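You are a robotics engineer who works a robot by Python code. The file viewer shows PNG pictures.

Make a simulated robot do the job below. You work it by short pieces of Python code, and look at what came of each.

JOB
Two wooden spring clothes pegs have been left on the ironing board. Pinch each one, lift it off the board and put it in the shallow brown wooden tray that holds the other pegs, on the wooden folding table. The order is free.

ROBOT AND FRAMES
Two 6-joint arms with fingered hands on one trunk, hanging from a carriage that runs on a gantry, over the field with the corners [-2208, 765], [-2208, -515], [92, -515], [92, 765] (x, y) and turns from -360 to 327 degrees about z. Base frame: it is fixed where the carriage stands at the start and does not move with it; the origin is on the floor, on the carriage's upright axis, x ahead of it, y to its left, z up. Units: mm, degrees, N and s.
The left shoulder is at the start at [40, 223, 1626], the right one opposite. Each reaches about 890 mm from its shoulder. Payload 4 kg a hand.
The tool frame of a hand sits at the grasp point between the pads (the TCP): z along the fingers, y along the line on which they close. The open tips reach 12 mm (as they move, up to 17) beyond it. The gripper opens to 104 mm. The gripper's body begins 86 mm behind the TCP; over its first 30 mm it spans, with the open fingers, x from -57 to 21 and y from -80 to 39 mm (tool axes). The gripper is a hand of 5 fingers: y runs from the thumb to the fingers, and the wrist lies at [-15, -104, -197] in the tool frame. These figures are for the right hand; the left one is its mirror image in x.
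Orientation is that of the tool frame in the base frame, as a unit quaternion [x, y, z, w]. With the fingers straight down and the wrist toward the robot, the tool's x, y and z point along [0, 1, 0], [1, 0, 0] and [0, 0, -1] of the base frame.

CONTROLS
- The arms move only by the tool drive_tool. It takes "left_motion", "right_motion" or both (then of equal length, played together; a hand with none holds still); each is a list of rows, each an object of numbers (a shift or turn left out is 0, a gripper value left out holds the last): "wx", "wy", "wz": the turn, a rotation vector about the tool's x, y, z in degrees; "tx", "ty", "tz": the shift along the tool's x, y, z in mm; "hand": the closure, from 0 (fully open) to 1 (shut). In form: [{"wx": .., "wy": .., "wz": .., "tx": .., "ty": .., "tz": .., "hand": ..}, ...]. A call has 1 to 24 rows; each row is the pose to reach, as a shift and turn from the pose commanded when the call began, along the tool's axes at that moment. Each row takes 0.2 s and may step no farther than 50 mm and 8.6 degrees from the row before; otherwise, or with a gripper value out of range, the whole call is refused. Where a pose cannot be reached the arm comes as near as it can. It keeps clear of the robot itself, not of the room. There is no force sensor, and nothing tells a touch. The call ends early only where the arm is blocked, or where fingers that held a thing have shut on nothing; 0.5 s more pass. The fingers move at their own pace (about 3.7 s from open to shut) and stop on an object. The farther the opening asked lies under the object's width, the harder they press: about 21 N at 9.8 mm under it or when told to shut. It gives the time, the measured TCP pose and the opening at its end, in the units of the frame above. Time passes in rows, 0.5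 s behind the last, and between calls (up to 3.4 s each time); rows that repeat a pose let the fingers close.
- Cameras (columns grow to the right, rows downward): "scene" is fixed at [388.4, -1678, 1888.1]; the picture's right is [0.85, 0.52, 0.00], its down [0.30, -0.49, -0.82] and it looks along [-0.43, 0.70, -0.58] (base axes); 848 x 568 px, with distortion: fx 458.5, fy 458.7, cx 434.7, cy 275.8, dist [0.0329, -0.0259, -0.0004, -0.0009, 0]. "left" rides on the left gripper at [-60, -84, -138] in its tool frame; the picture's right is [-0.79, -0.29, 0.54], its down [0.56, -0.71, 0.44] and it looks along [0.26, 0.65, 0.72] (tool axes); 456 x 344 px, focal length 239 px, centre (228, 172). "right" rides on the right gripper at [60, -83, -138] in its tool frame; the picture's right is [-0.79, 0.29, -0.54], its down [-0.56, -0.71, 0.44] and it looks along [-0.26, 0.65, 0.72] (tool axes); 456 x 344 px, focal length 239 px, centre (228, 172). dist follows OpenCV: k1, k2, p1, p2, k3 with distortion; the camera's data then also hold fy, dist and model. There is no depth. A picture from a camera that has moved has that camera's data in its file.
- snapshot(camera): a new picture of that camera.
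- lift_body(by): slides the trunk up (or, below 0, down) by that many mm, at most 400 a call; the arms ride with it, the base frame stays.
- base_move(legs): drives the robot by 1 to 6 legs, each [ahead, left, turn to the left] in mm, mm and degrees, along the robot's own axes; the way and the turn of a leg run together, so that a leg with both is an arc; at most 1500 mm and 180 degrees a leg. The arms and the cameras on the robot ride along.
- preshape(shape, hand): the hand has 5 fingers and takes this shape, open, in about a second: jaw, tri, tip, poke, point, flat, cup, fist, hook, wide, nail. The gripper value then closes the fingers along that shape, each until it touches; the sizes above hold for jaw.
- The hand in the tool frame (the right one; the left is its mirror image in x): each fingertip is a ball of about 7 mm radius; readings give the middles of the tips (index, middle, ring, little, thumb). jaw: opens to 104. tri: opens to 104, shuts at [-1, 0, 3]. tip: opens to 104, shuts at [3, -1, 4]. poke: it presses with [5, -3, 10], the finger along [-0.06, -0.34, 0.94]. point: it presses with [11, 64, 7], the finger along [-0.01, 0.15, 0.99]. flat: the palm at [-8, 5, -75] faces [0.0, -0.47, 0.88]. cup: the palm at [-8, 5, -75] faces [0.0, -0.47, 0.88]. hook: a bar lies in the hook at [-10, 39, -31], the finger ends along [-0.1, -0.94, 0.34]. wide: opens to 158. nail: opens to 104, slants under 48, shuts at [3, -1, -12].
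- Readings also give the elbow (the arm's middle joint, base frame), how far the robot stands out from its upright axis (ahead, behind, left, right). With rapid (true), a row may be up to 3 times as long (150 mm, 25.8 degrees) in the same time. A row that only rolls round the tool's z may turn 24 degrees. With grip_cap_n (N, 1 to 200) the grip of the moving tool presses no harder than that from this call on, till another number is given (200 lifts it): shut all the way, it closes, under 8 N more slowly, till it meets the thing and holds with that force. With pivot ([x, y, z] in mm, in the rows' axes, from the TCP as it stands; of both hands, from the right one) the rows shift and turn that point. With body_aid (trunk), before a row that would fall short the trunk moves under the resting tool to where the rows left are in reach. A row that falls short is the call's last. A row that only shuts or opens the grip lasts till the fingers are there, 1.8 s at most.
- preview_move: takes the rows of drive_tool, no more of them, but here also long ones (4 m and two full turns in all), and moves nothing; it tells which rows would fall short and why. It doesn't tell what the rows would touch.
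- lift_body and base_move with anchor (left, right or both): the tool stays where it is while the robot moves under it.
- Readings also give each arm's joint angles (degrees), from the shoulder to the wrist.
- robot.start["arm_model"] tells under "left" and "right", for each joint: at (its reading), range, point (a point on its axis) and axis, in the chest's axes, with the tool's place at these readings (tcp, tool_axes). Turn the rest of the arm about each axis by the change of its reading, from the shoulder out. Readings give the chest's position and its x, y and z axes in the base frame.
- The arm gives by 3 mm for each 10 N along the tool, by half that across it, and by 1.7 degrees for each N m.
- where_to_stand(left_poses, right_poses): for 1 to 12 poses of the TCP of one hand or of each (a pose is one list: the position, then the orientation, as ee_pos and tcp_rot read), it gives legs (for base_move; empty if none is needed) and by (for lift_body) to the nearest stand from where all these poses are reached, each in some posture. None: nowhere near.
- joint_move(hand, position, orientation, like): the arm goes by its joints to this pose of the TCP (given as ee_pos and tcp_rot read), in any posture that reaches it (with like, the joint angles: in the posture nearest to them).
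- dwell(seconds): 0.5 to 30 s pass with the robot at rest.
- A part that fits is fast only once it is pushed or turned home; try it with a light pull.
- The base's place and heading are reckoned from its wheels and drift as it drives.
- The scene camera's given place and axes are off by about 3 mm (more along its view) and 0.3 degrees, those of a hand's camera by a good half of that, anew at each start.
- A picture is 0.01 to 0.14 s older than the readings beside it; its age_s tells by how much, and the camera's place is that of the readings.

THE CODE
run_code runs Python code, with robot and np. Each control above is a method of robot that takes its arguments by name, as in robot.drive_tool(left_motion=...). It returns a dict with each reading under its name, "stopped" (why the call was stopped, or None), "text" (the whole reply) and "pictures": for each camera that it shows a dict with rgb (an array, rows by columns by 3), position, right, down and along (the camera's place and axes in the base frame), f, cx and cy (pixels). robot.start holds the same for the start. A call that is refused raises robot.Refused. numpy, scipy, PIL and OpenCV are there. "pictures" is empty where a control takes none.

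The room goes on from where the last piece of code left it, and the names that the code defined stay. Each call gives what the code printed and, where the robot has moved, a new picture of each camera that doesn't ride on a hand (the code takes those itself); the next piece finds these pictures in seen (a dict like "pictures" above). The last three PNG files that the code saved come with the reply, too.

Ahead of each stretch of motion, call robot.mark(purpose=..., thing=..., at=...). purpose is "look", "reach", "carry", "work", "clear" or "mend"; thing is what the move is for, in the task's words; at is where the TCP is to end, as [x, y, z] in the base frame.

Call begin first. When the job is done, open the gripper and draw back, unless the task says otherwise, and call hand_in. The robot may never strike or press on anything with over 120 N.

Request:
begin()

```text
The code runs in /workdir/runs/start0.
clock: 0.0
left_ee_pos: [266.5, 361.9, 1105.1]
left_tcp_rot: [0.707, 0.707, 0.001, 0.0]
left_opening: 103.5
left_shape: jaw
left_fingertips: [[-10.9, 58.2, 2.8], [10.3, 59.0, 4.5], [31.2, 58.2, 0.3], [54.5, 55.3, -18.1], [0.0, -58.8, 2.1]]
left_joint angles: [-42.9, 28.5, 0.0, 123.0, 7.2, -42.1, 22.7]
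left_elbow: [-146.2, 384.8, 1384.4]
right_ee_pos: [620.0, 42.1, 1052.4]
right_tcp_rot: [0.707, 0.707, 0.0, 0.0]
right_opening: 103.7
right_shape: jaw
right_fingertips: [[10.8, 57.9, 3.2], [-9.7, 58.9, 4.2], [-30.7, 59.4, 0.7], [-55.0, 54.7, -18.6], [0.4, -58.8, 1.4]]
right_joint angles: [38.6, -18.2, 0.0, 31.4, 149.0, 37.2, -153.9]
right_elbow: [266.0, -114.9, 1389.4]
trunk travel left (down, up): [-799.0, 1.0]
robot x, y, heading: [1.2, 1.1, -0.1]
stands out: [697.0, 218.0, 459.0, 293.0]
chest position: [0.5, -0.2, 1625.0]
chest axes: [[1.0, 0.0, 0.0], [0.0, 1.0, 0.0], [0.0, 0.0, 1.0]]
at 0 s; pictures: scene
```

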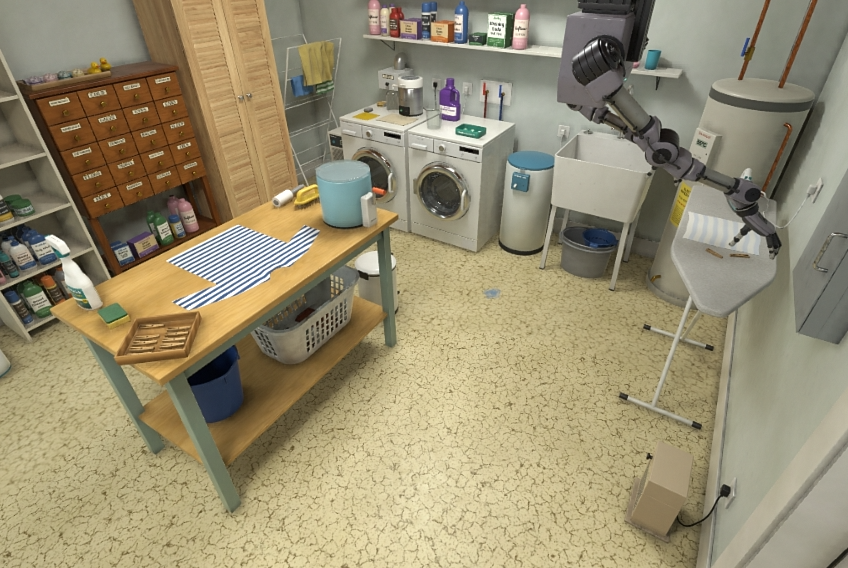

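```python
from PIL import Image
import cv2
print(robot.start.keys())
print(robot.start['arm_model'])
P={}
for c in ['scene','left','right']:
    r=robot.snapshot(camera=c)
    P[c]=r['pictures'][c]
    print(c,{k:v for k,v in P[c].items() if k!='rgb'})
def save(p,name,box=None,s=2):
    im=Image.fromarray(np.asarray(p['rgb'],dtype=np.uint8))
    if box: im=im.crop(box)
    im=im.resize((int(im.width*s),int(im.height*s)),Image.BICUBIC)
    im.save(name)
save(P['scene'],'a.png',(650,170,810,330),6)
save(P['left'],'l.png')
save(P['right'],'r.png')
```

```text
dict_keys(['stopped', 'text', 'clock', 'left_ee_pos', 'left_tcp_rot', 'left_opening', 'left_shape', 'left_fingertips', 'left_joint angles', 'left_elbow', 'right_ee_pos', 'right_tcp_rot', 'right_opening', 'right_shape', 'right_fingertips', 'right_joint angles', 'right_elbow', 'trunk travel left (down, up)', 'robot x, y, heading', 'stands out', 'chest position', 'chest axes', 'pictures', 'arm_model'])
{'left': {'at': [-42.89, 28.45, 0.0, 122.97, 7.22, -42.07, 22.7], 'range': [[-66.0, 170.0], [-23.0, 147.0], [0.0, 0.0], [2.0, 144.0], [-164.0, 164.0], [-115.0, 115.0], [-172.0, 172.0]], 'point': [[40.0, 152.3, 0.0], [40.0, 223.0, 0.0], [-21.8, 272.2, -66.5], [-143.8, 387.0, -242.2], [-54.0, 373.4, -291.6], [162.9, 376.7, -323.4], [196.0, 376.6, -367.3]], 'axis': [[0.0, -1.0, 0.0], [0.7326, 0.0, -0.6807], [0.0, 0.0, 0.0], [-0.3243, -0.8792, -0.3491], [-0.9403, 0.2593, 0.2205], [-0.3087, -0.9225, -0.2318], [-0.602, 0.0008, 0.7985]], 'slides': [False, False, False, False, False, False, False], 'tcp': [267.3, 361.5, -520.6], 'tool_axes': [[0.0006, 1.0, -0.0006], [1.0, -0.0006, 0.0002], [0.0002, -0.0006, -1.0]]}, 'right': {'at': [38.62, -18.18, 0.0, 31.36, 148.97, 37.23, -153.88], 'range': [[-66.0, 170.0], [-23.0, 147.0], [0.0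, 0.0], [2.0, 144.0], [-164.0, 164.0], [-115.0, 115.0], [-172.0, 172.0]], 'point': [[40.0, -152.4, 0.0], [40.0, -223.0, 0.0], [101.2, -190.8, -76.6], [267.7, -115.6, -236.5], [347.1, -84.4, -294.9], [516.9, 27.7, -376.4], [550.0, 27.7, -420.3]], 'axis': [[0.0, -1.0, 0.0], [-0.7813, 0.0, -0.6242], [0.0, 0.0, 0.0], [0.1947, -0.9501, -0.2437], [0.913, 0.2664, -0.309], [-0.3517, 0.8978, -0.265], [0.6019, 0.0, -0.7986]], 'slides': [False, False, False, False, False, False, False], 'tcp': [621.3, 42.7, -573.6], 'tool_axes': [[0.0, 1.0, 0.0], [1.0, 0.0, 0.0001], [0.0001, 0.0, -1.0]]}}
scene {'position': array([  388.4, -1678. ,  1888.1]), 'right': array([0.8526, 0.5226, 0.    ]), 'down': array([ 0.3026, -0.4937, -0.8153]), 'along': array([-0.4261,  0.6951, -0.579 ]), 'f': 458.5, 'cx': 434.7, 'cy': 275.8, 'fy': 458.7, 'dist': array([ 0.0329, -0.0259, -0.0004, -0.0009,  0.    ]), 'model': 'radial', 'age_s': 0.029}
left {'position': array([ 184.4,  299.9, 1244. ]), 'right': array([-0.2888, -0.7892, -0.542 ]), 'down': array([-0.7067,  0.5577, -0.4354]), 'along': array([ 0.6459,  0.2572, -0.7189]), 'f': 239.2, 'cx': 228.0, 'cy': 172.0, 'age_s': 0.04}
right {'position': array([ 538.3,  103.6, 1190.9]), 'right': array([ 0.2885, -0.7887,  0.5429]), 'down': array([-0.7059, -0.5583, -0.4359]), 'along': array([ 0.6469, -0.2575, -0.7178]), 'f': 239.2, 'cx': 228.0, 'cy': 172.0, 'age_s': 0.039}
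at 0 s; pictures: a.png, l.png, r.png
```

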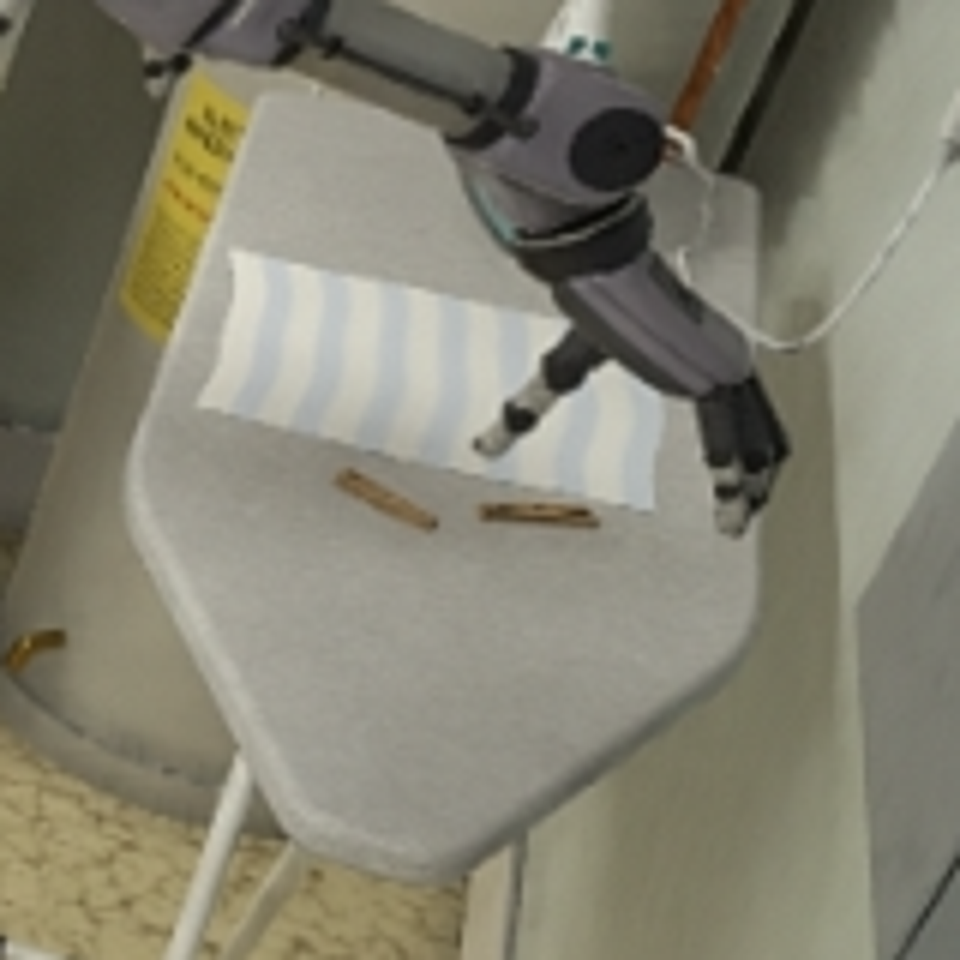

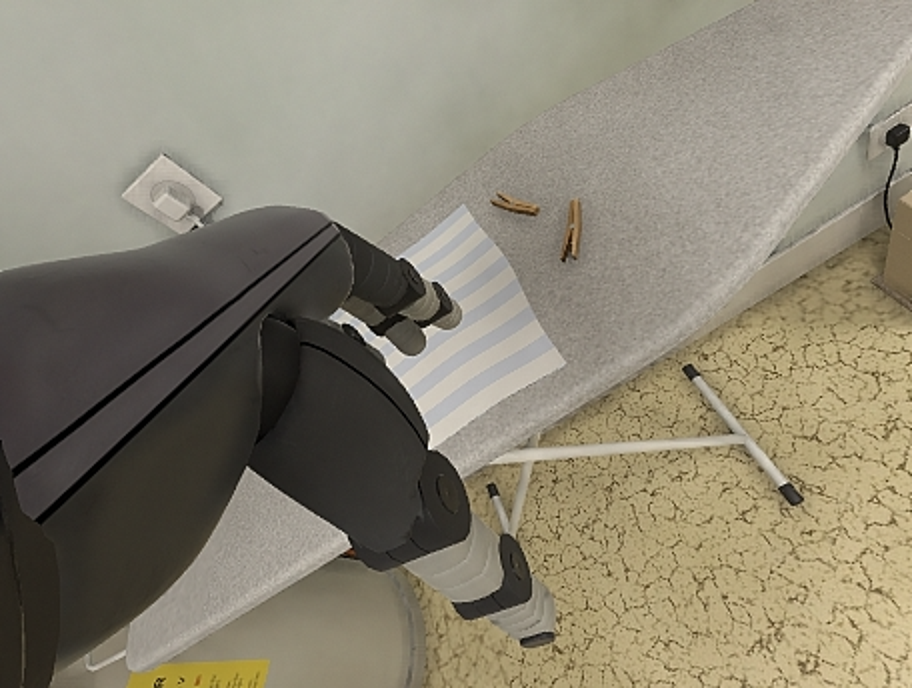

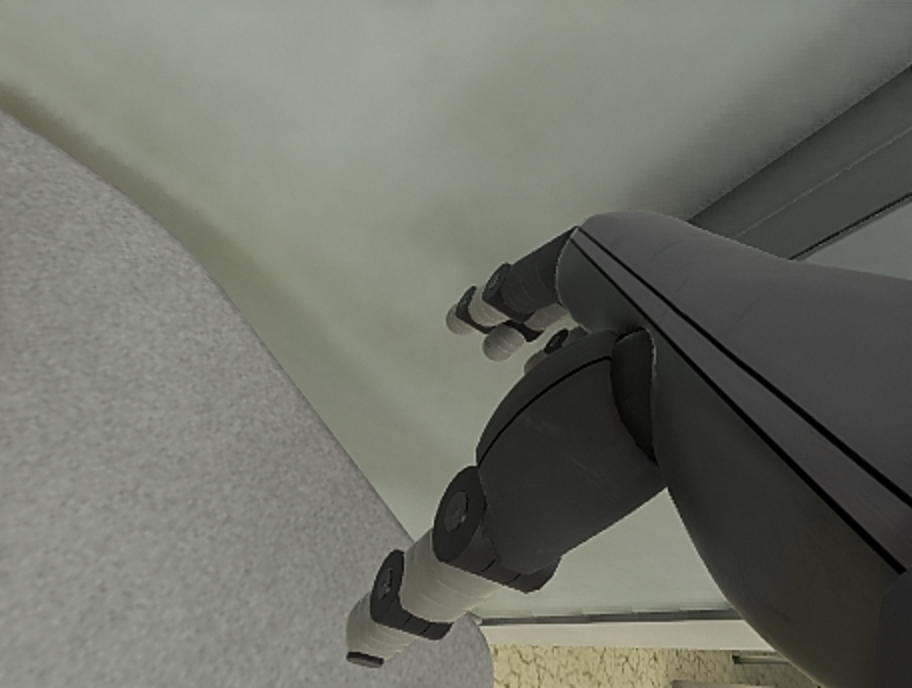

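```python
def ray(p,u,v):
    x=(u-p['cx'])/p['f']; y=(v-p['cy'])/p.get('fy',p['f'])
    if 'dist' in p:
        K=np.array([[p['f'],0,p['cx']],[0,p['fy'],p['cy']],[0,0,1]])
        x,y=cv2.undistortPoints(np.array([[[u,v]]],float),K,np.array(p['dist']))[0,0]
    d=np.array(p['along'])+x*np.array(p['right'])+y*np.array(p['down'])
    return np.array(p['position'],float),d/np.linalg.norm(d)
def tri(*rs):
    A=np.zeros((3,3));b=np.zeros(3)
    for o,d in rs:
        M=np.eye(3)-np.outer(d,d);A+=M;b+=M@o
    X=np.linalg.solve(A,b)
    return X,[round(float(np.linalg.norm(np.cross(X-o,d))),1) for o,d in rs]
def onz(p,u,v,z):
    o,d=ray(p,u,v);return o+d*(z-o[2])/d[2]
def proj(p,X):
    d=np.array(X,float)-p['position']
    x=d@p['right']/(d@p['along']);y=d@p['down']/(d@p['along'])
    if 'dist' in p:
        k1,k2,p1,p2,k3=p['dist'];r2=x*x+y*y;k=1+k1*r2+k2*r2*r2
        x,y=x*k+2*p1*x*y+p2*(r2+2*x*x),y*k+p1*(r2+2*y*y)+2*p2*x*y
    return np.array([x*p['f']+p['cx'],y*p.get('fy',p['f'])+p['cy']])
np.set_printoptions(precision=1,suppress=True)
save(P['left'],'l.png',(220,80,310,190),9)
save(P['scene'],'a.png',(680,225,770,275),12)
save(P['scene'],'b.png',(40,230,260,400),5)
```

```text
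at 0 s; pictures: l.png, a.png, b.png
```

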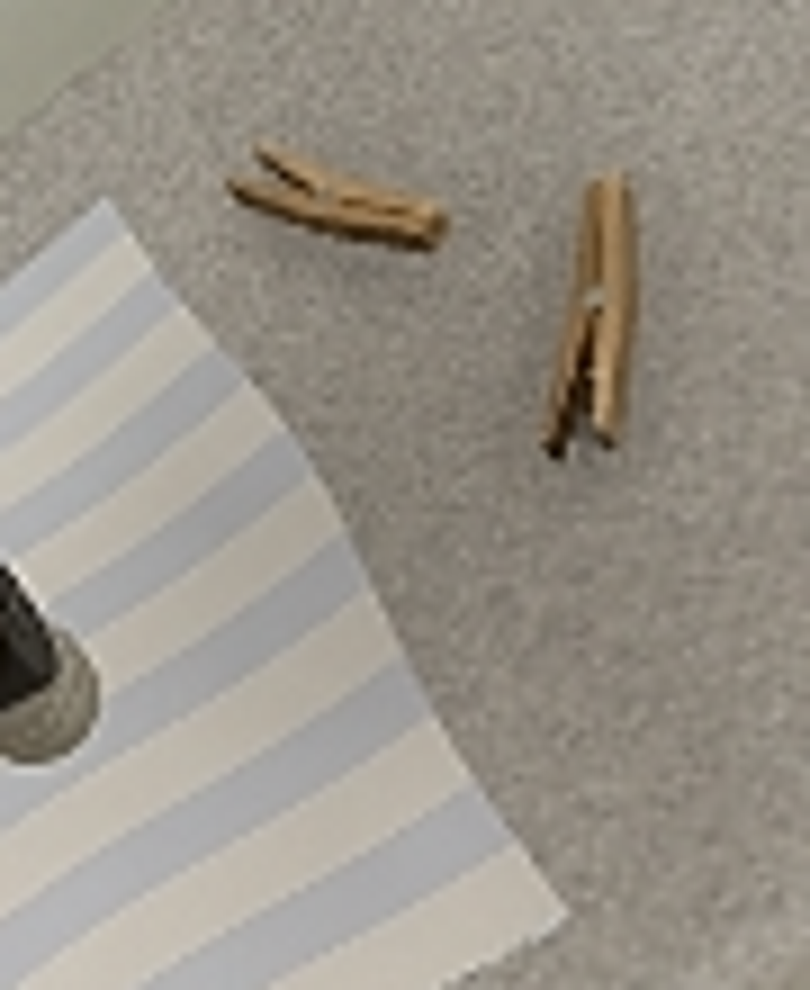

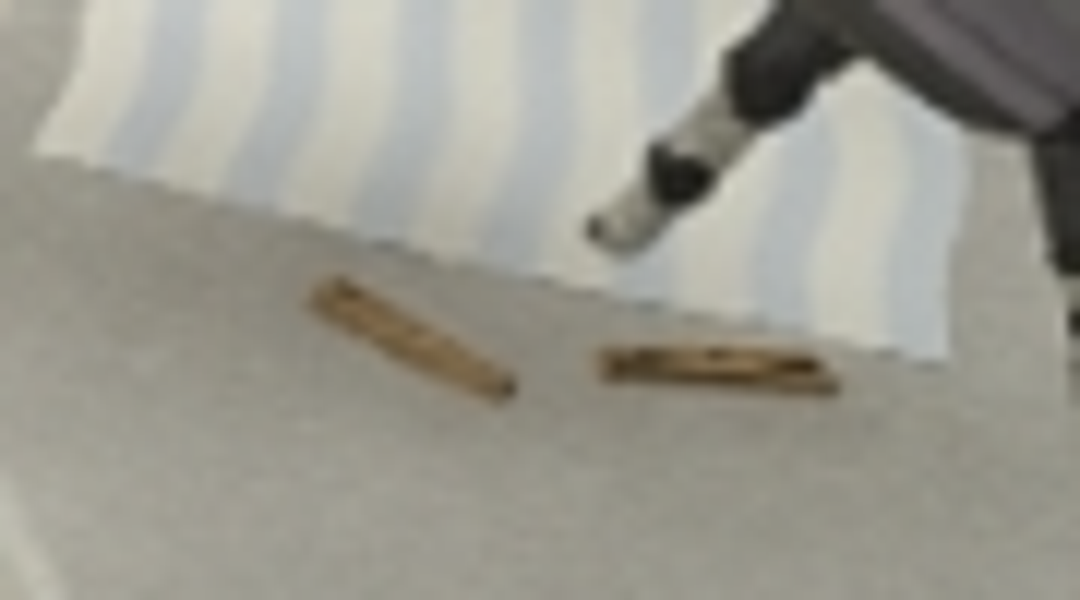

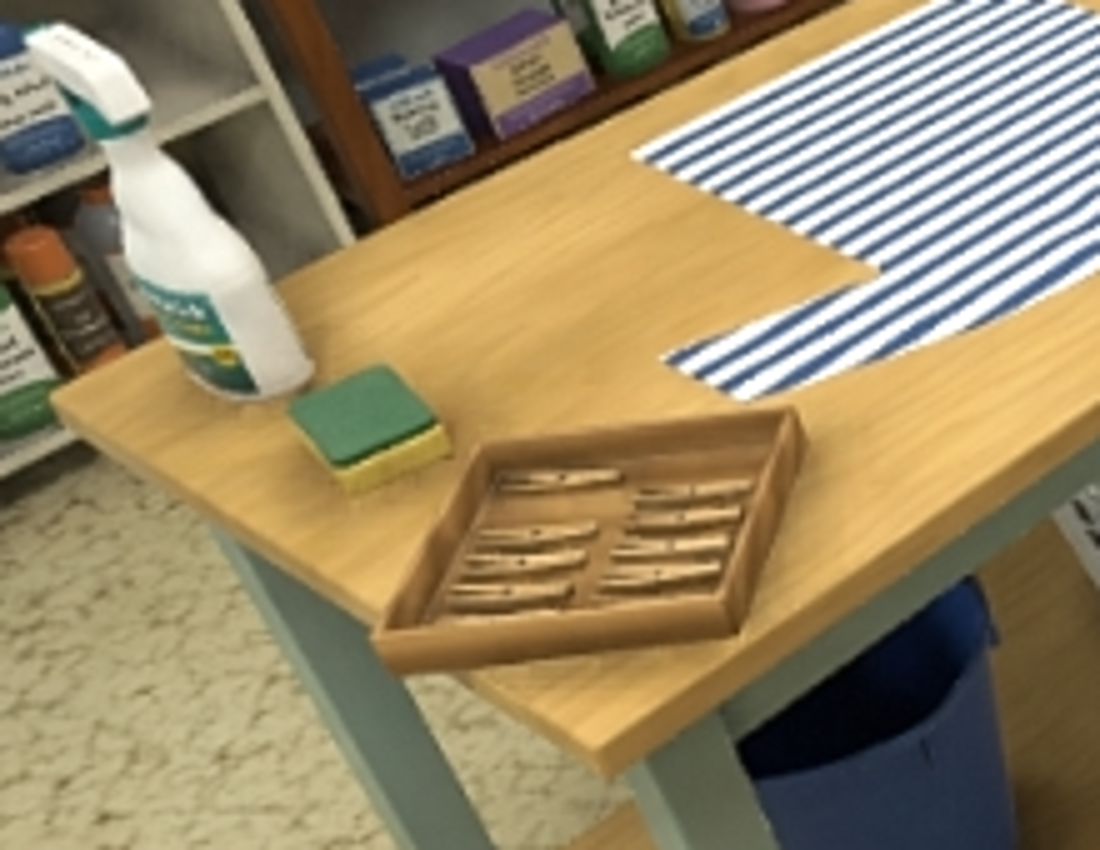

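```python
L=lambda X,Y:ray(P['left'],220+X/9,80+Y/9)
S=lambda X,Y:ray(P['scene'],680+X/12,225+Y/12)
for n,l,s in [('A tail',(580,440),(322,293)),('A head',(610,180),(510,388)),('B head',(440,225),(602,365)),('B tail',(245,168),(828,372)),('cloth1',(568,912),(35,152)),('cloth2',(105,198),(947,360))]:
    print(n,tri(L(*l),S(*s)))
T=lambda X,Y,z:onz(P['scene'],40+X/5,230+Y/5,z)
# table legs
print('leg foot',onz(P['scene'],231,512,0),onz(P['scene'],391,347,0),onz(P['scene'],156,452,0))
for z in (800,850,880,900,920):
    print(z,'corners',T(605,755,z),T(52,395,z),onz(P['scene'],398,214,z))
    print('   tray',[T(*q,z+30) for q in [(375,632),(725,597),(792,408),(480,445)]])
save(P['scene'],'b.png',(30,130,430,530),2.5)
```

```text
A tail (array([506.8, 283.8, 881.4]), [8.0, 8.0])
A head (array([565.3, 244.8, 884.2]), [7.3, 7.3])
B head (array([590.2, 280.1, 882.5]), [7.3, 7.3])
B tail (array([653.4, 310.6, 884.4]), [6.8, 6.8])
cloth1 (array([409.8, 338.6, 878.6]), [7.7, 7.7])
cloth2 (array([687.5, 346.7, 880.7]), [6.5, 6.5])
leg foot [ -838.5 -1272.6     0. ] [-843.7 -155.6    0. ] [-1360.3 -1267.4     0. ]
800 corners [ -837.4 -1287.6   800. ] [-1506.3 -1290.5   800. ] [-852.    -9.1  800. ]
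   tray [array([-1022.3, -1312.4,   830. ]), array([ -862.6, -1178.7,   830. ]), array([ -993., -1036.,   830.]), array([-1141.5, -1173.7,   830. ])]
850 corners [ -781.1 -1305.6   850. ] [-1419.2 -1308.3   850. ] [-795.   -85.8  850. ]
   tray [array([ -955.6, -1329.7,   880. ]), array([ -803.5, -1202.3,   880. ]), array([ -927.7, -1066.3,   880. ]), array([-1069.2, -1197.5,   880. ])]
880 corners [ -747.3 -1316.3   880. ] [-1367. -1319.   880.] [-760.8 -131.8  880. ]
   tray [array([ -915.6, -1340.1,   910. ]), array([ -768. , -1216.4,   910. ]), array([ -888.5, -1084.5,   910. ]), array([-1025.8, -1211.8,   910. ])]
900 corners [ -724.7 -1323.5   900. ] [-1332.1 -1326.1   900. ] [-738.  -162.5  900. ]
   tray [array([ -888.9, -1347. ,   930. ]), array([ -744.4, -1225.9,   930. ]), array([ -862.4, -1096.6,   930. ]), array([ -996.9, -1221.4,   930. ])]
920 corners [ -702.2 -1330.7   920. ] [-1297.3 -1333.2   920. ] [-715.2 -193.2  920. ]
   tray [array([ -862.3, -1353.9,   950. ]), array([ -720.7, -1235.3,   950. ]), array([ -836.3, -1108.8,   950. ]), array([ -968. , -1230.9,   950. ])]
at 0 s; pictures: b.png
```

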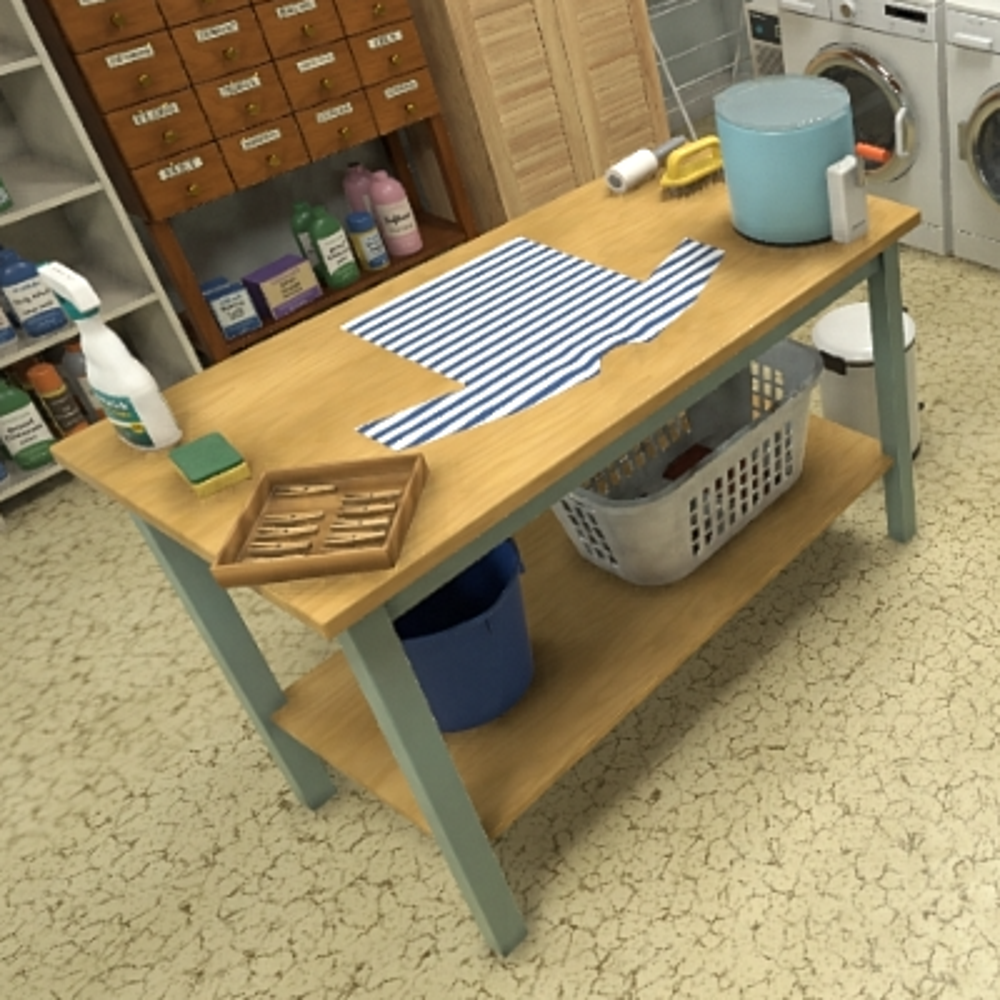

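```python
from scipy.spatial.transform import Rotation as Rot
from scipy.optimize import least_squares
from PIL import ImageDraw
AM=robot.start['arm_model']
def fk(side,q):
    m=AM[side];R=np.eye(3);t=np.zeros(3);pts=[]
    for i in range(7):
        p=np.array(m['point'][i]);a=np.array(m['axis'][i])
        pts.append(R@p+t)
        if np.linalg.norm(a)<.5: continue
        Ri=Rot.from_rotvec(a/np.linalg.norm(a)*np.radians(q[i]-m['at'][i])).as_matrix()
        t=t+R@(p-Ri@p);R=R@Ri
    return R@np.array(m['tcp'])+t, R@np.array(m['tool_axes']).T, pts
def Rz(a): return Rot.from_euler('z',a,degrees=True).as_matrix()
R0=np.array([[0,1,0],[1,0,0],[0,0,-1.]]).T
def Rdown(yaw): return Rz(yaw)@R0
idx=[0,1,3,4,5,6]
def ik(side,p,R,base,q0):
    # base: x,y,heading,chest z
    Rb=Rz(base[2]);pl=Rb.T@(np.array(p)-np.array([base[0],base[1],base[3]]));Rl=Rb.T@R
    rg=np.array(AM[side]['range'])[idx]
    def f(x):
        q=np.zeros(7);q[idx]=x;a,b,_=fk(side,q)
        return np.r_[a-pl,200*Rot.from_matrix(b@Rl.T).as_rotvec()]
    s=least_squares(f,np.clip(np.array(q0)[idx],rg[:,0]+.01,rg[:,1]-.01),bounds=(rg[:,0],rg[:,1]))
    q=np.zeros(7);q[idx]=s.x
    el=Rb@fk(side,q)[2][3]+np.array([base[0],base[1],base[3]])
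    return q,round(float(np.linalg.norm(s.fun)),1),el
print('socket',tri(ray(P['left'],86,97.5),ray(P['scene'],817,189)))
print('wall foot',onz(P['scene'],712,480,0),onz(P['scene'],725,340,0))
st=robot.start
im=Image.fromarray(P['scene']['rgb']).crop((540,0,848,300)).resize((308*4,1200),Image.BICUBIC);d=ImageDraw.Draw(im)
def dot(X,c='red'):
    u=(proj(P['scene'],X)-[540,0])*4;d.ellipse([u[0]-3,u[1]-3,u[0]+3,u[1]+3],fill=c)
for s in('left','right'):
    R=Rot.from_quat(st[s+'_tcp_rot']).as_matrix()
    for t in st[s+'_fingertips']: dot(np.array(st[s+'_ee_pos'])+R@t)
    for p in fk(s,st[s+'_joint angles'])[2]: dot(p+st['chest position'],'yellow')
for z in range(1300,1900,100): dot([0,0,z],'cyan')
im.save('a.png')
```

```text
socket (array([ 809.5,  631.8, 1083.7]), [2.8, 2.8])
wall foot [828.9 -88.    0. ] [802.5 926.2   0. ]
at 0 s; pictures: a.png
```

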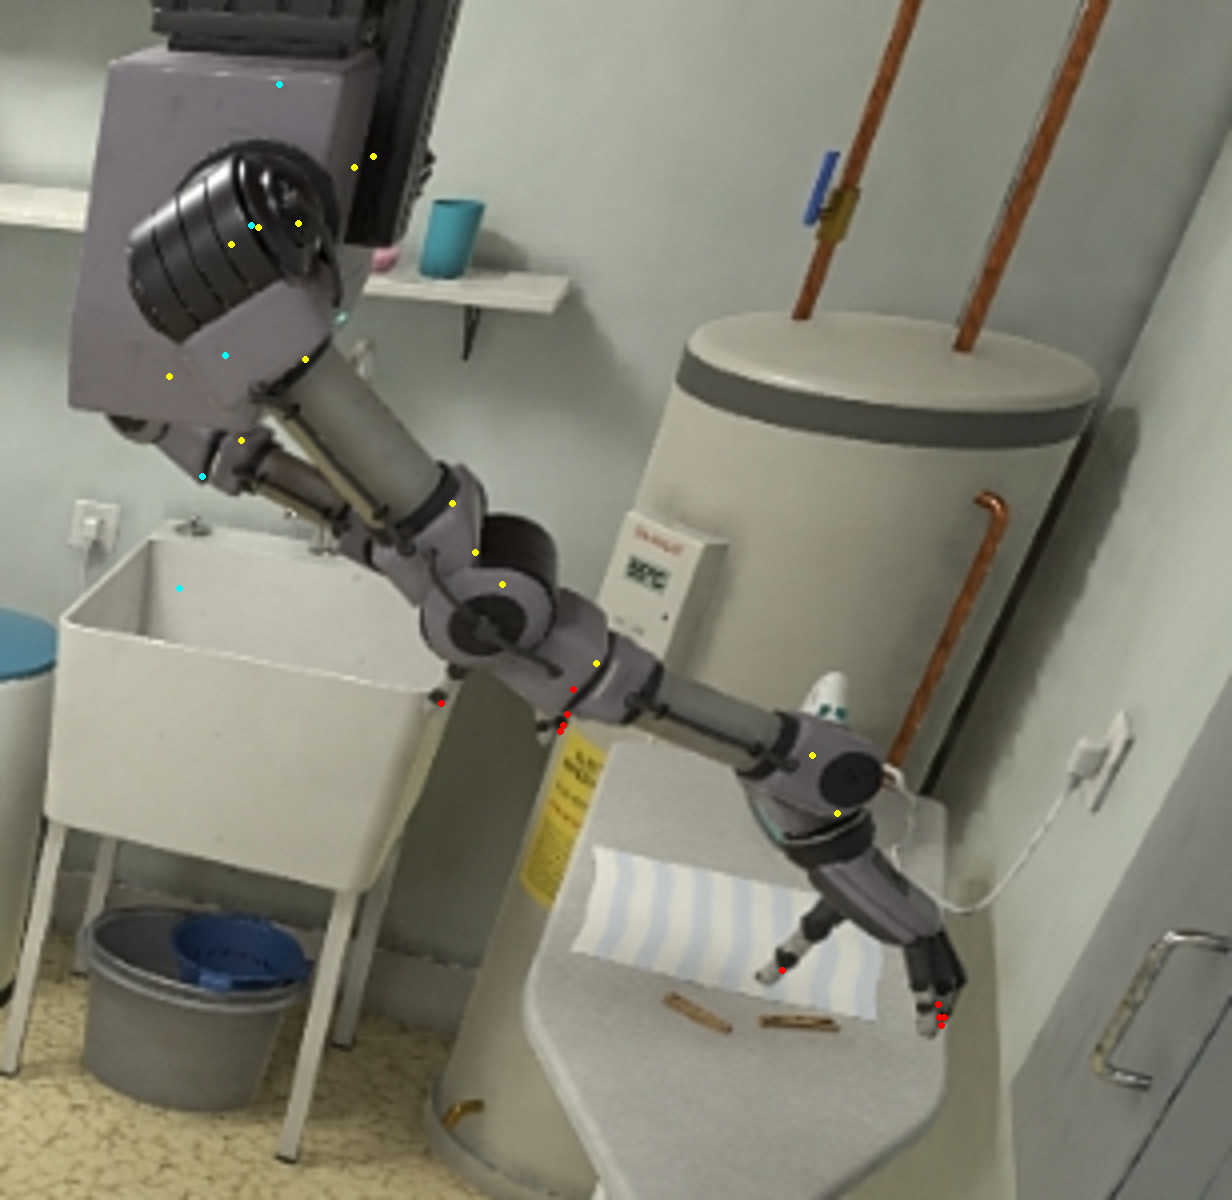

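```python
def rotcam(p,w):
    q=dict(p);R=Rot.from_rotvec(np.radians(w)).as_matrix()
    for k in('right','down','along'): q[k]=R@p[k]
    return q
pairs=[('A tail',(580,440),(322,293)),('A head',(610,180),(510,388)),('B head',(440,225),(602,365)),('B tail',(245,168),(828,372)),('cloth1',(568,912),(35,152)),('cloth2',(105,198),(947,360))]
Rr=Rot.from_quat(st['right_tcp_rot']).as_matrix()
th=np.array(st['right_ee_pos'])+Rr@st['right_fingertips'][4]
def f(w):
    c=rotcam(P['scene'],w);r=list(w/0.3*0.7)
    r+=list(proj(c,th)-[680+620/12,225+226/12])
    for n,l,s in pairs:
        o1,d1=L(*l);o2,d2=ray(c,680+s[0]/12,225+s[1]/12);nn=np.cross(d1,d2);r.append((o1-o2)@nn/np.linalg.norm(nn)/10)
    return r
s=least_squares(f,np.zeros(3),diff_step=None);Wsc=s.x;print(np.round(s.x,2).tolist(),s.fun)
SC=rotcam(P['scene'],Wsc)
for n,l,s_ in pairs: print(n,tri(L(*l),ray(SC,680+s_[0]/12,225+s_[1]/12)))
print('leg foot',onz(SC,231,512,0),onz(SC,391,347,0),onz(SC,156,452,0))
T=lambda X,Y,z:onz(SC,40+X/5,230+Y/5,z)
z=850;print([T(*q,z+30) for q in [(375,632),(725,597),(792,408),(480,445)]], 'pot',onz(SC,345,217,z))
qL=st['left_joint angles'];qR=st['right_joint angles']
for base in [(0,200,0,1450),(60,200,0,1500),(80,240,0,1500),(80,240,0,1525),(80,200,0,1450),(80,150,0,1450)]:
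    print(base)
    print(' R',ik('right',[536,264,885],Rdown(56),base,qR))
    print(' L',ik('left',[622,295,885],Rdown(-64),base,qL))
```

```text
[0.21, -0.14, -0.25] [ 0.5 -0.3 -0.6 -0.   0.1  0.2  0.1  0.1  0.1  0.1 -0. ]
A tail (array([513.2, 285.7, 884. ]), [1.2, 1.2])
A head (array([572. , 246.5, 886.6]), [0.7, 0.7])
B head (array([597.3, 282.1, 884.7]), [0.7, 0.7])
B tail (array([661.3, 312.8, 886.3]), [0.3, 0.3])
cloth1 (array([415.7, 340.5, 882. ]), [0.7, 0.7])
cloth2 (array([695.9, 349.3, 882.5]), [0.1, 0.1])
leg foot [ -831.  -1260.6     0. ] [-833.8 -141.3    0. ] [-1351.2 -1253.4     0. ]
[array([ -948.8, -1320.8,   880. ]), array([ -797.4, -1193.9,   880. ]), array([ -921.1, -1057.5,   880. ]), array([-1061.9, -1188.3,   880. ])] pot [-985.3 -230.6  850. ]
(0, 200, 0, 1450)
 R (array([  48.4,  -23. ,    0. ,    2. ,  134.6,   18. , -172. ]), 106.8, array([ 297.1,  111.5, 1262.5]))
 L (array([ 48. ,  -7. ,   0. ,  23.5,  32.7, -56. , -74.4]), 0.0, array([ 314. ,  380.9, 1243.9]))
(60, 200, 0, 1500)
 R (array([  41.4,  -22.4,    0. ,    2. ,  130.2,   12.2, -172. ]), 98.2, array([ 333.2,  108.3, 1281.7]))
 L (array([ 31.6,  -7.7,   0. ,  43.4,  29.7, -59.5, -72.8]), 0.0, array([ 304.5,  377.1, 1225.4]))
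(80, 240, 0, 1500)
 R (array([  40.2,  -20.3,    0. ,    2. ,  129.2,   12.5, -172. ]), 119.0, array([ 351.3,  136.6, 1273. ]))
 L (array([ 26.8, -12.2,   0. ,  49.9,  24.1, -59.9, -69.3]), 0.0, array([ 298.8,  390.5, 1213.5]))
(80, 240, 0, 1525)
 R (array([  37.6,  -18.2,    0. ,    2. ,  127.6,    4.4, -172. ]), 104.0, array([ 343.4,  124.3, 1284.4]))
 L (array([ 30.6, -11.3,   0. ,  39. ,  27.3, -53.4, -73.1]), 0.0, array([ 317.9,  395.4, 1250. ]))
(80, 200, 0, 1450)
 R (array([  43.6,  -23. ,    0. ,    2. ,  134.9,   17.1, -172. ]), 133.7, array([ 360.4,  111.5, 1241.6]))
 L (array([ 22.7,  -9.3,   0. ,  66.8,  24.7, -72.4, -65.7]), 0.0, array([ 278.7,  367.4, 1148.2]))
(80, 150, 0, 1450)
 R (array([  40.9,  -23. ,    0. ,    2. ,  134. ,    4.4, -172. ]), 121.2, array([ 350.3,   61.5, 1230.5]))
 L (array([ 22.4,  -3.5,   0. ,  68.1,  30.5, -74.5, -67.3]), 0.0, array([ 279. ,  352.1, 1144. ]))
at 0 s; pictures: none, as the robot has not moved
```

```python
def ortho(p,cx,cy,z,half,s,name=None,ang=0):
    n=int(2*half*s);g=(np.arange(n)+.5)/s-half
    U,V=np.meshgrid(g,-g);c_,s_=np.cos(np.radians(ang)),np.sin(np.radians(ang))
    X=np.stack([cx+c_*U-s_*V,cy+s_*U+c_*V,np.full_like(U,z)],-1)
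    uv=proj(p,X.reshape(-1,3)).reshape(2,n,n)
    o=cv2.remap(np.asarray(p['rgb'],np.uint8),(uv[0]-.5).astype(np.float32),(uv[1]-.5).astype(np.float32),cv2.INTER_CUBIC)
    if name: Image.fromarray(o).save(name)
    return o
ortho(SC,-932,-1190,862,140,3.5,'a.png',ang=41)
ortho(P['left'],585,280,889,100,5,'b.png')
A=np.array([542,266,885.]);B=np.array([629,297,885.])
for base in [(80,300,0,1450),(80,400,0,1450),(80,400,0,1500),(80,350,0,1400),(80,300,15,1450),(80,200,25,1450),(80,100,30,1450)]:
    print(base)
    print(' R B',ik('right',B,Rdown(-64),base,qR))
    print(' L A',ik('left',A,Rdown(56),base,qL))
    print(' L A2',ik('left',A,Rdown(-124),base,[20,0,0,60,30,-60,-100]))
```

```text
(80, 300, 0, 1450)
 R B (array([ 55.4, -23. ,   0. ,   2. , 127.7,  66.8, -72.1]), 14.8, array([ 397.8,  211.5, 1294.9]))
 L A (array([ 43.7, -23. ,   0. ,   2. , -44. , -54.1,  98.9]), 134.5, array([ 360.7,  388.6, 1241.8]))
 L A2 (array([  33.9,  -22.8,    0. ,   42.5,   16. ,  -91.4, -110.1]), 0.0, array([ 322. ,  389.6, 1203.5]))
(80, 400, 0, 1450)
 R B (array([  22.8,  -18. ,    0. ,   63.8,  127.5,   77.4, -103.3]), 0.0, array([ 274.7,  283.6, 1160.1]))
 L A (array([ 46.7, -23. ,   0. ,   2. , -19.5, -46.6,  81.6]), 189.1, array([ 371.1,  488.6, 1254.5]))
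 L A2 (array([  52. ,  -23. ,    0. ,    6.1,   34.1,  -70.4, -117.7]), 49.2, array([ 388.2,  488.6, 1278.8]))
(80, 400, 0, 1500)
 R B (array([ 28.3, -16.1,   0. ,  46.2, 127.1,  70.1, -93. ]), 0.0, array([ 303.5,  272.6, 1223.4]))
 L A (array([  25.3,  -23. ,    0. ,    2. , -118.3,  -31. ,  161.6]), 140.2, array([ 282.6,  488.6, 1226.4]))
 L A2 (array([  45.8,  -23. ,    0. ,   10.1,   31.1,  -65.2, -119.6]), 52.6, array([ 368.1,  488.6, 1300.7]))
(80, 350, 0, 1400)
 R B (array([  24.8,  -23. ,    0. ,   67.4,  126.1,   83.7, -106.7]), 12.3, array([ 280.3,  261.5, 1125.2]))
 L A (array([ 53.5, -23. ,   0. ,   2. , -18.7, -63.8,  82.9]), 178.1, array([ 392.6,  438.6, 1235.8]))
 L A2 (array([  59. ,  -23. ,    0. ,    2. ,   30.6,  -77.9, -113.2]), 29.6, array([ 407.1,  438.6, 1262.6]))
(80, 300, 15, 1450)
 R B (array([ 22.4, -14.9,   0. ,  66. , 129.3,  86.3, -93.4]), 0.0, array([ 302.9,  220.5, 1154.1]))
 L A (array([ 44.7, -23. ,   0. ,   2. , -11.7, -37.2,  59.5]), 200.7, array([ 331.7,  459.2, 1246.1]))
 L A2 (array([  50.9,  -23. ,    0. ,    6.5,   34.6,  -76.3, -129.5]), 76.1, array([ 351.6,  464.5, 1273.6]))
(80, 200, 25, 1450)
 R B (array([ 29.4, -14.2,   0. ,  54.9, 131. ,  90.5, -81.5]), 0.0, array([ 347.4,  171.7, 1174.4]))
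 L A (array([  26.7,  -23. ,    0. ,    2. , -134.8,  -28.3,  155.9]), 142.4, array([ 232.2,  368.7, 1180.5]))
 L A2 (array([  51. ,  -23. ,    0. ,    8. ,   29.9,  -80.4, -135.5]), 75.8, array([ 319.2,  409.3, 1274.2]))
(80, 100, 30, 1450)
 R B (array([ 49.4, -15.4,   0. ,  18.8, 135. ,  82.6, -62.3]), 10.7, array([ 415.8,  141.6, 1257.1]))
 L A (array([ 24.5, -23. ,   0. ,  41.6, -19.8, -44.7,  38.8]), 142.8, array([ 207.8,  276.1, 1174.2]))
 L A2 (array([  51.9,  -23. ,    0. ,   10.1,   21.3,  -83. , -137.3]), 54.3, array([ 302.4,  330.7, 1278.4]))
at 0 s; pictures: a.png, b.png
```

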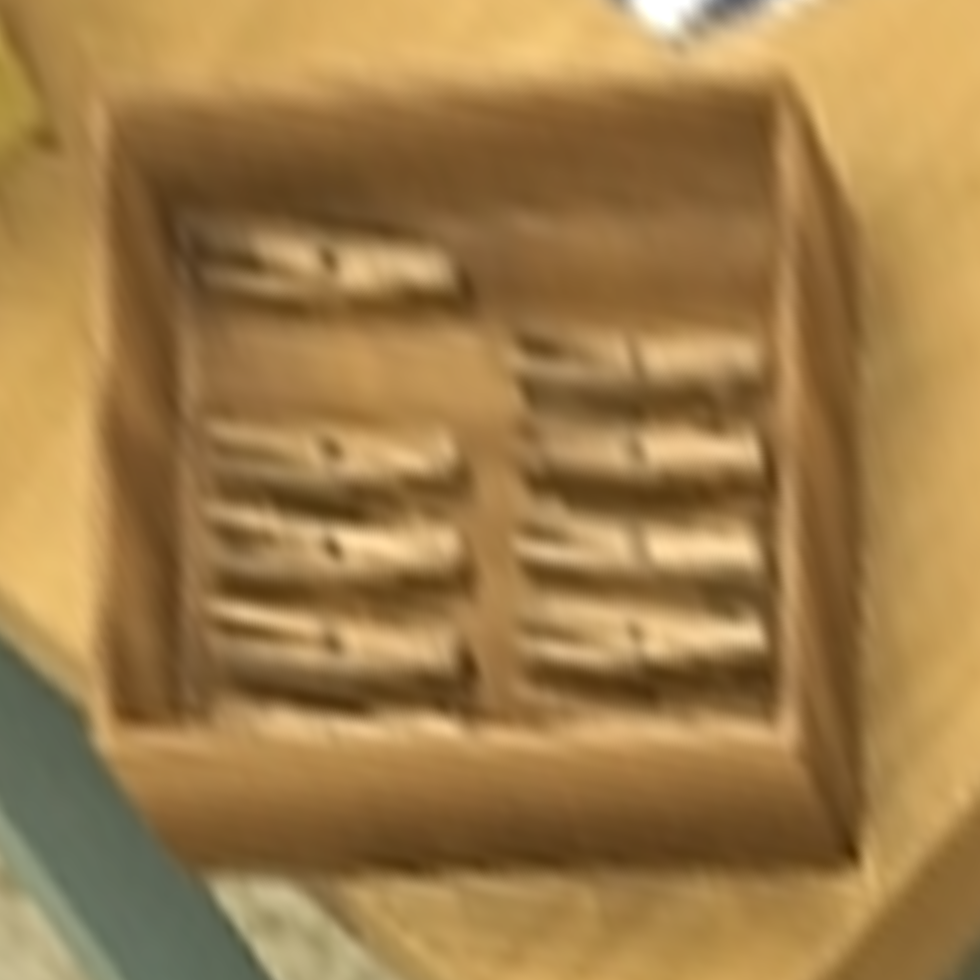

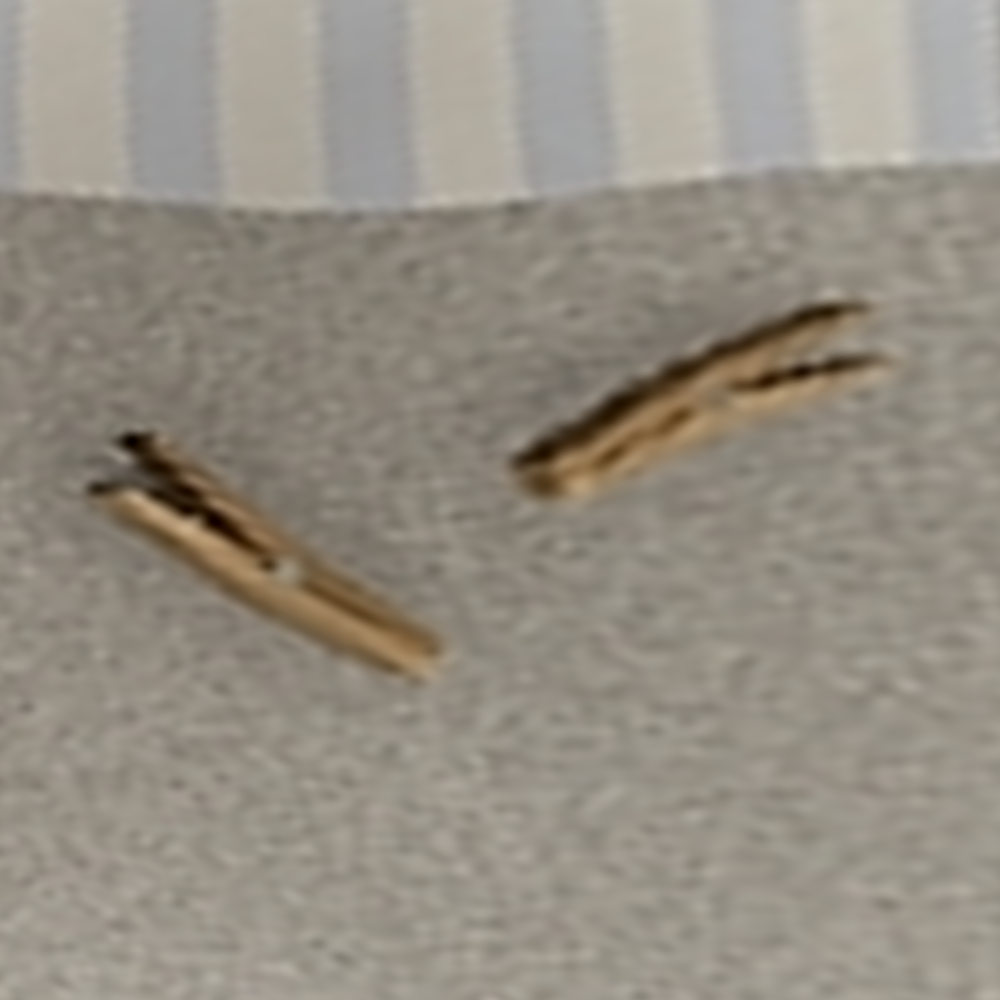

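```python
def margin(side,q):
    rg=np.array(AM[side]['range'])[idx];x=np.array(q)[idx]
    m=np.minimum(x-rg[:,0],rg[:,1]-x);m[2]-=15
    return min(m.min(),abs(q[5])-10)
S1=np.array([-991,-1191,865.]);S2=np.array([-941,-1114,865.])
import itertools,time
t0=time.time()
res={}
for side,seeds in(('right',[[20,20,0,60,130,70,-100]]),('left',[[20,20,0,60,0,-60,0]])):
  for yaw in(-49,131):
    out=[]
    for x,h,z in itertools.product((-1400,-1250,-1100,-950,-800,-650),(0,-30,-60,-90,-120,-150),(1300,1420)):
        q,e,el=ik(side,S2 if side=='right' else S1,Rdown(yaw),(x,-510,h,z),seeds[0])
        if e<.5: out.append((round(margin(side,q)),x,h,z,q))
    out.sort(key=lambda a:-a[0]);print(side,yaw,time.time()-t0)
    for o in out[:22]:print('  ',o)
```

```text
right -49 3.384697675704956
   (25, -650, -60, 1420, array([-16.8,  50.1,   0. ,  85.4,  66.6, -35.2, -24.5]))
right 131 6.885317802429199
left -49 10.527696371078491
   (47, -1250, -120, 1420, array([  9.4,  23.7,   0. ,  67.4, -12.3, -64.3,  73.9]))
   (42, -1400, -120, 1300, array([-10.5,  56.5,   0. ,  86.5,  19.7, -66.9,  79.8]))
   (42, -1400, -120, 1420, array([  2.1,  38.9,   0. ,  61.2,   4.6, -51.7,  71.1]))
   (40, -1100, -150, 1420, array([-23.7,  43.5,   0. ,  87.8,   6.3, -75.3, 112.8]))
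   (31, -950, -150, 1420, array([  2.6,  24.9,   0. ,  75.2, -11.7, -84.3, 100.2]))
   (30, -1400, -90, 1300, array([ 41.7,   7.2,   0. ,  48.5, -18.5, -61.3,  42.3]))
   (30, -1250, -120, 1300, array([  7.2,  31.7,   0. ,  90. ,  -3.2, -84.6,  70.4]))
   (30, -1100, -120, 1420, array([ 20.2,   7.4,   0. ,  59.3, -29.7, -68.2,  77.7]))
   (30, -800, -150, 1420, array([ 27.3,  11.5,   0. ,  47. , -27. , -79.8, 101.4]))
   (27, -1100, -120, 1300, array([ 20.6,   9.1,   0. ,  81.4, -25.6, -87.8,  66.5]))
   (16, -950, -120, 1300, array([ 33.2,  -6.9,   0. ,  61.3, -41.4, -84.4,  74.6]))
   (16, -950, -120, 1420, array([ 36.1,  -5.4,   0. ,  33.2, -44.6, -65.3,  91.8]))
   (15, -1250, -90, 1300, array([ 39.5,  -7.8,   0. ,  51.5, -34.2, -66.3,  51.6]))
   (15, -800, -150, 1300, array([  25.6,   14.4,    0. ,   71.5,  -24.4, -100. ,   90.5]))
   (13, -1250, -150, 1420, array([-53. ,  60.7,   0. ,  85.7,  15.6, -51.2, 132.7]))
   (11, -950, -150, 1300, array([   0.2,   34.6,    0. ,   97.1,   -1.9, -103.9,   98.4]))
   (3, -1400, -150, 1420, array([-63.2,  59.4,   0. ,  67.1,  12.9, -26. , 137.2]))
   (2, -1100, -90, 1300, array([ 44.1, -21.2,   0. ,  37.3, -49. , -66. ,  67. ]))
   (-1, -650, -150, 1300, array([ 57.5,   3.6,   0. ,  16.3, -35.1, -81.5, 105.6]))
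left 131 14.780202150344849
   (37, -1100, -150, 1300, array([ -24.1,   79.6,    0. ,   66.1,  127.4,  -77.9, -117.7]))
   (26, -1250, -150, 1300, array([ -31.2,   78.5,    0. ,   42.7,  133.2,  -89.2, -140.8]))
   (23, -950, -150, 1300, array([  8.7,  58.2,   0. ,  70.6,  94. , -91.9, -95.3]))
   (15, -950, -150, 1420, array([  28.6,   41.9,    0. ,   32.2,   70.9,  -90.4, -120.3]))
   (15, -800, -150, 1300, array([  37. ,   36.4,    0. ,   53.1,   65.5, -100.3,  -94.7]))
   (9, -1100, -150, 1420, array([  17.9,   51.9,    0. ,   25.8,   82.3,  -92.1, -134.8]))
at 0 s; pictures: none, as the robot has not moved
```

```python
sR=[20,0,0,50,-20,-55,-40];sL=[20,0,0,50,20,-55,-40]
out=[]
for x,y,h,z in itertools.product((85,),(150,200,250,300,350,400),(-10,0,10,20),(1450,1500,1540)):
    a=ik('right',A,Rdown(56),(x,y,h,z),sR);b=ik('left',B,Rdown(-64),(x,y,h,z),sL)
    if a[1]<.5 and b[1]<.5: out.append((round(min(margin('right',a[0]),margin('left',b[0]))),(x,y,h,z),a[0],b[0]))
out.sort(key=lambda a:-a[0])
for o in out[:8]:print(o)
print('table')
for SR,SL in((S2,S1),(S1,S2)):
  out=[]
  for x,h,z in itertools.product((-1300,-1150,-1000,-850,-700),(-70,-85,-100,-115,-130),(1300,1400)):
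    a=ik('right',SR,Rdown(-49),(x,-510,h,z),sR);b=ik('left',SL,Rdown(-49),(x,-510,h,z),[20,0,0,50,-30,-65,70])
    if a[1]<.5 and b[1]<.5: out.append((round(min(margin('right',a[0]),margin('left',b[0]))),(x,h,z),a[0],b[0]))
  out.sort(key=lambda a:-a[0]);print(SR)
  for o in out[:8]:print(o)
Q=lambda R:Rot.from_matrix(R).as_quat().tolist()
print(robot.where_to_stand(right_poses=[list(A)+Q(Rdown(56))],left_poses=[list(B)+Q(Rdown(-64))])['text'])
print(robot.where_to_stand(right_poses=[list(S1)+Q(Rdown(-49))],left_poses=[list(S2)+Q(Rdown(-49))])['text'])
```

```text
(5, (85, 350, -10, 1540), array([ 15.3, -18.3,   0. ,  56.6,  18.1, -56.5, -71.7]), array([ 30.2, -13.2,   0. ,  35.2,  23.6, -43.5, -63.8]))
(4, (85, 300, 0, 1500), array([  6.9, -19. ,   0. ,  75.4,  13.1, -62. , -61.3]), array([ 30.1, -17.4,   0. ,  41.9,  19.5, -53.9, -66.8]))
(4, (85, 400, -10, 1500), array([ 12.6, -14.6,   0. ,  70.2,  20.3, -67.7, -70.1]), array([ 28.8, -18.8,   0. ,  42.6,  14.1, -47.8, -55.7]))
(3, (85, 350, -10, 1500), array([ 12. , -20.4,   0. ,  68.2,  14.4, -64.6, -68.9]), array([ 24.1, -14.7,   0. ,  52.7,  17.9, -54.2, -58.4]))
(2, (85, 350, 0, 1500), array([  6.2, -12.9,   0. ,  78.8,  19.3, -65.1, -62.1]), array([ 35.2, -21.4,   0. ,  30.5,  16.9, -46.2, -64.3]))
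(2, (85, 400, -10, 1450), array([ 10.8, -16.7,   0. ,  81.4,  17.2, -76.6, -66.8]), array([ 24.2, -21.1,   0. ,  58.6,   9.4, -59.2, -52.4]))
(1, (85, 250, 0, 1540), array([ 11.2, -22. ,   0. ,  59.5,  10.9, -49.8, -61.3]), array([ 37.4, -11.3,   0. ,  23.8,  31.6, -45.6, -77.9]))
(1, (85, 250, 10, 1450), array([  1.8, -20.3,   0. ,  90.4,   7.8, -67.2, -51.4]), array([ 31.9, -22.1,   0. ,  46.3,  16. , -64.1, -69.7]))
table
[ -941. -1114.   865.]
[ -991. -1191.   865.]
legs: [[75.0, 225.0, 0.0], [0.0, 0.0, 15.0]]
by: -500.0
legs: None
by: None
at 0 s; pictures: scene
```

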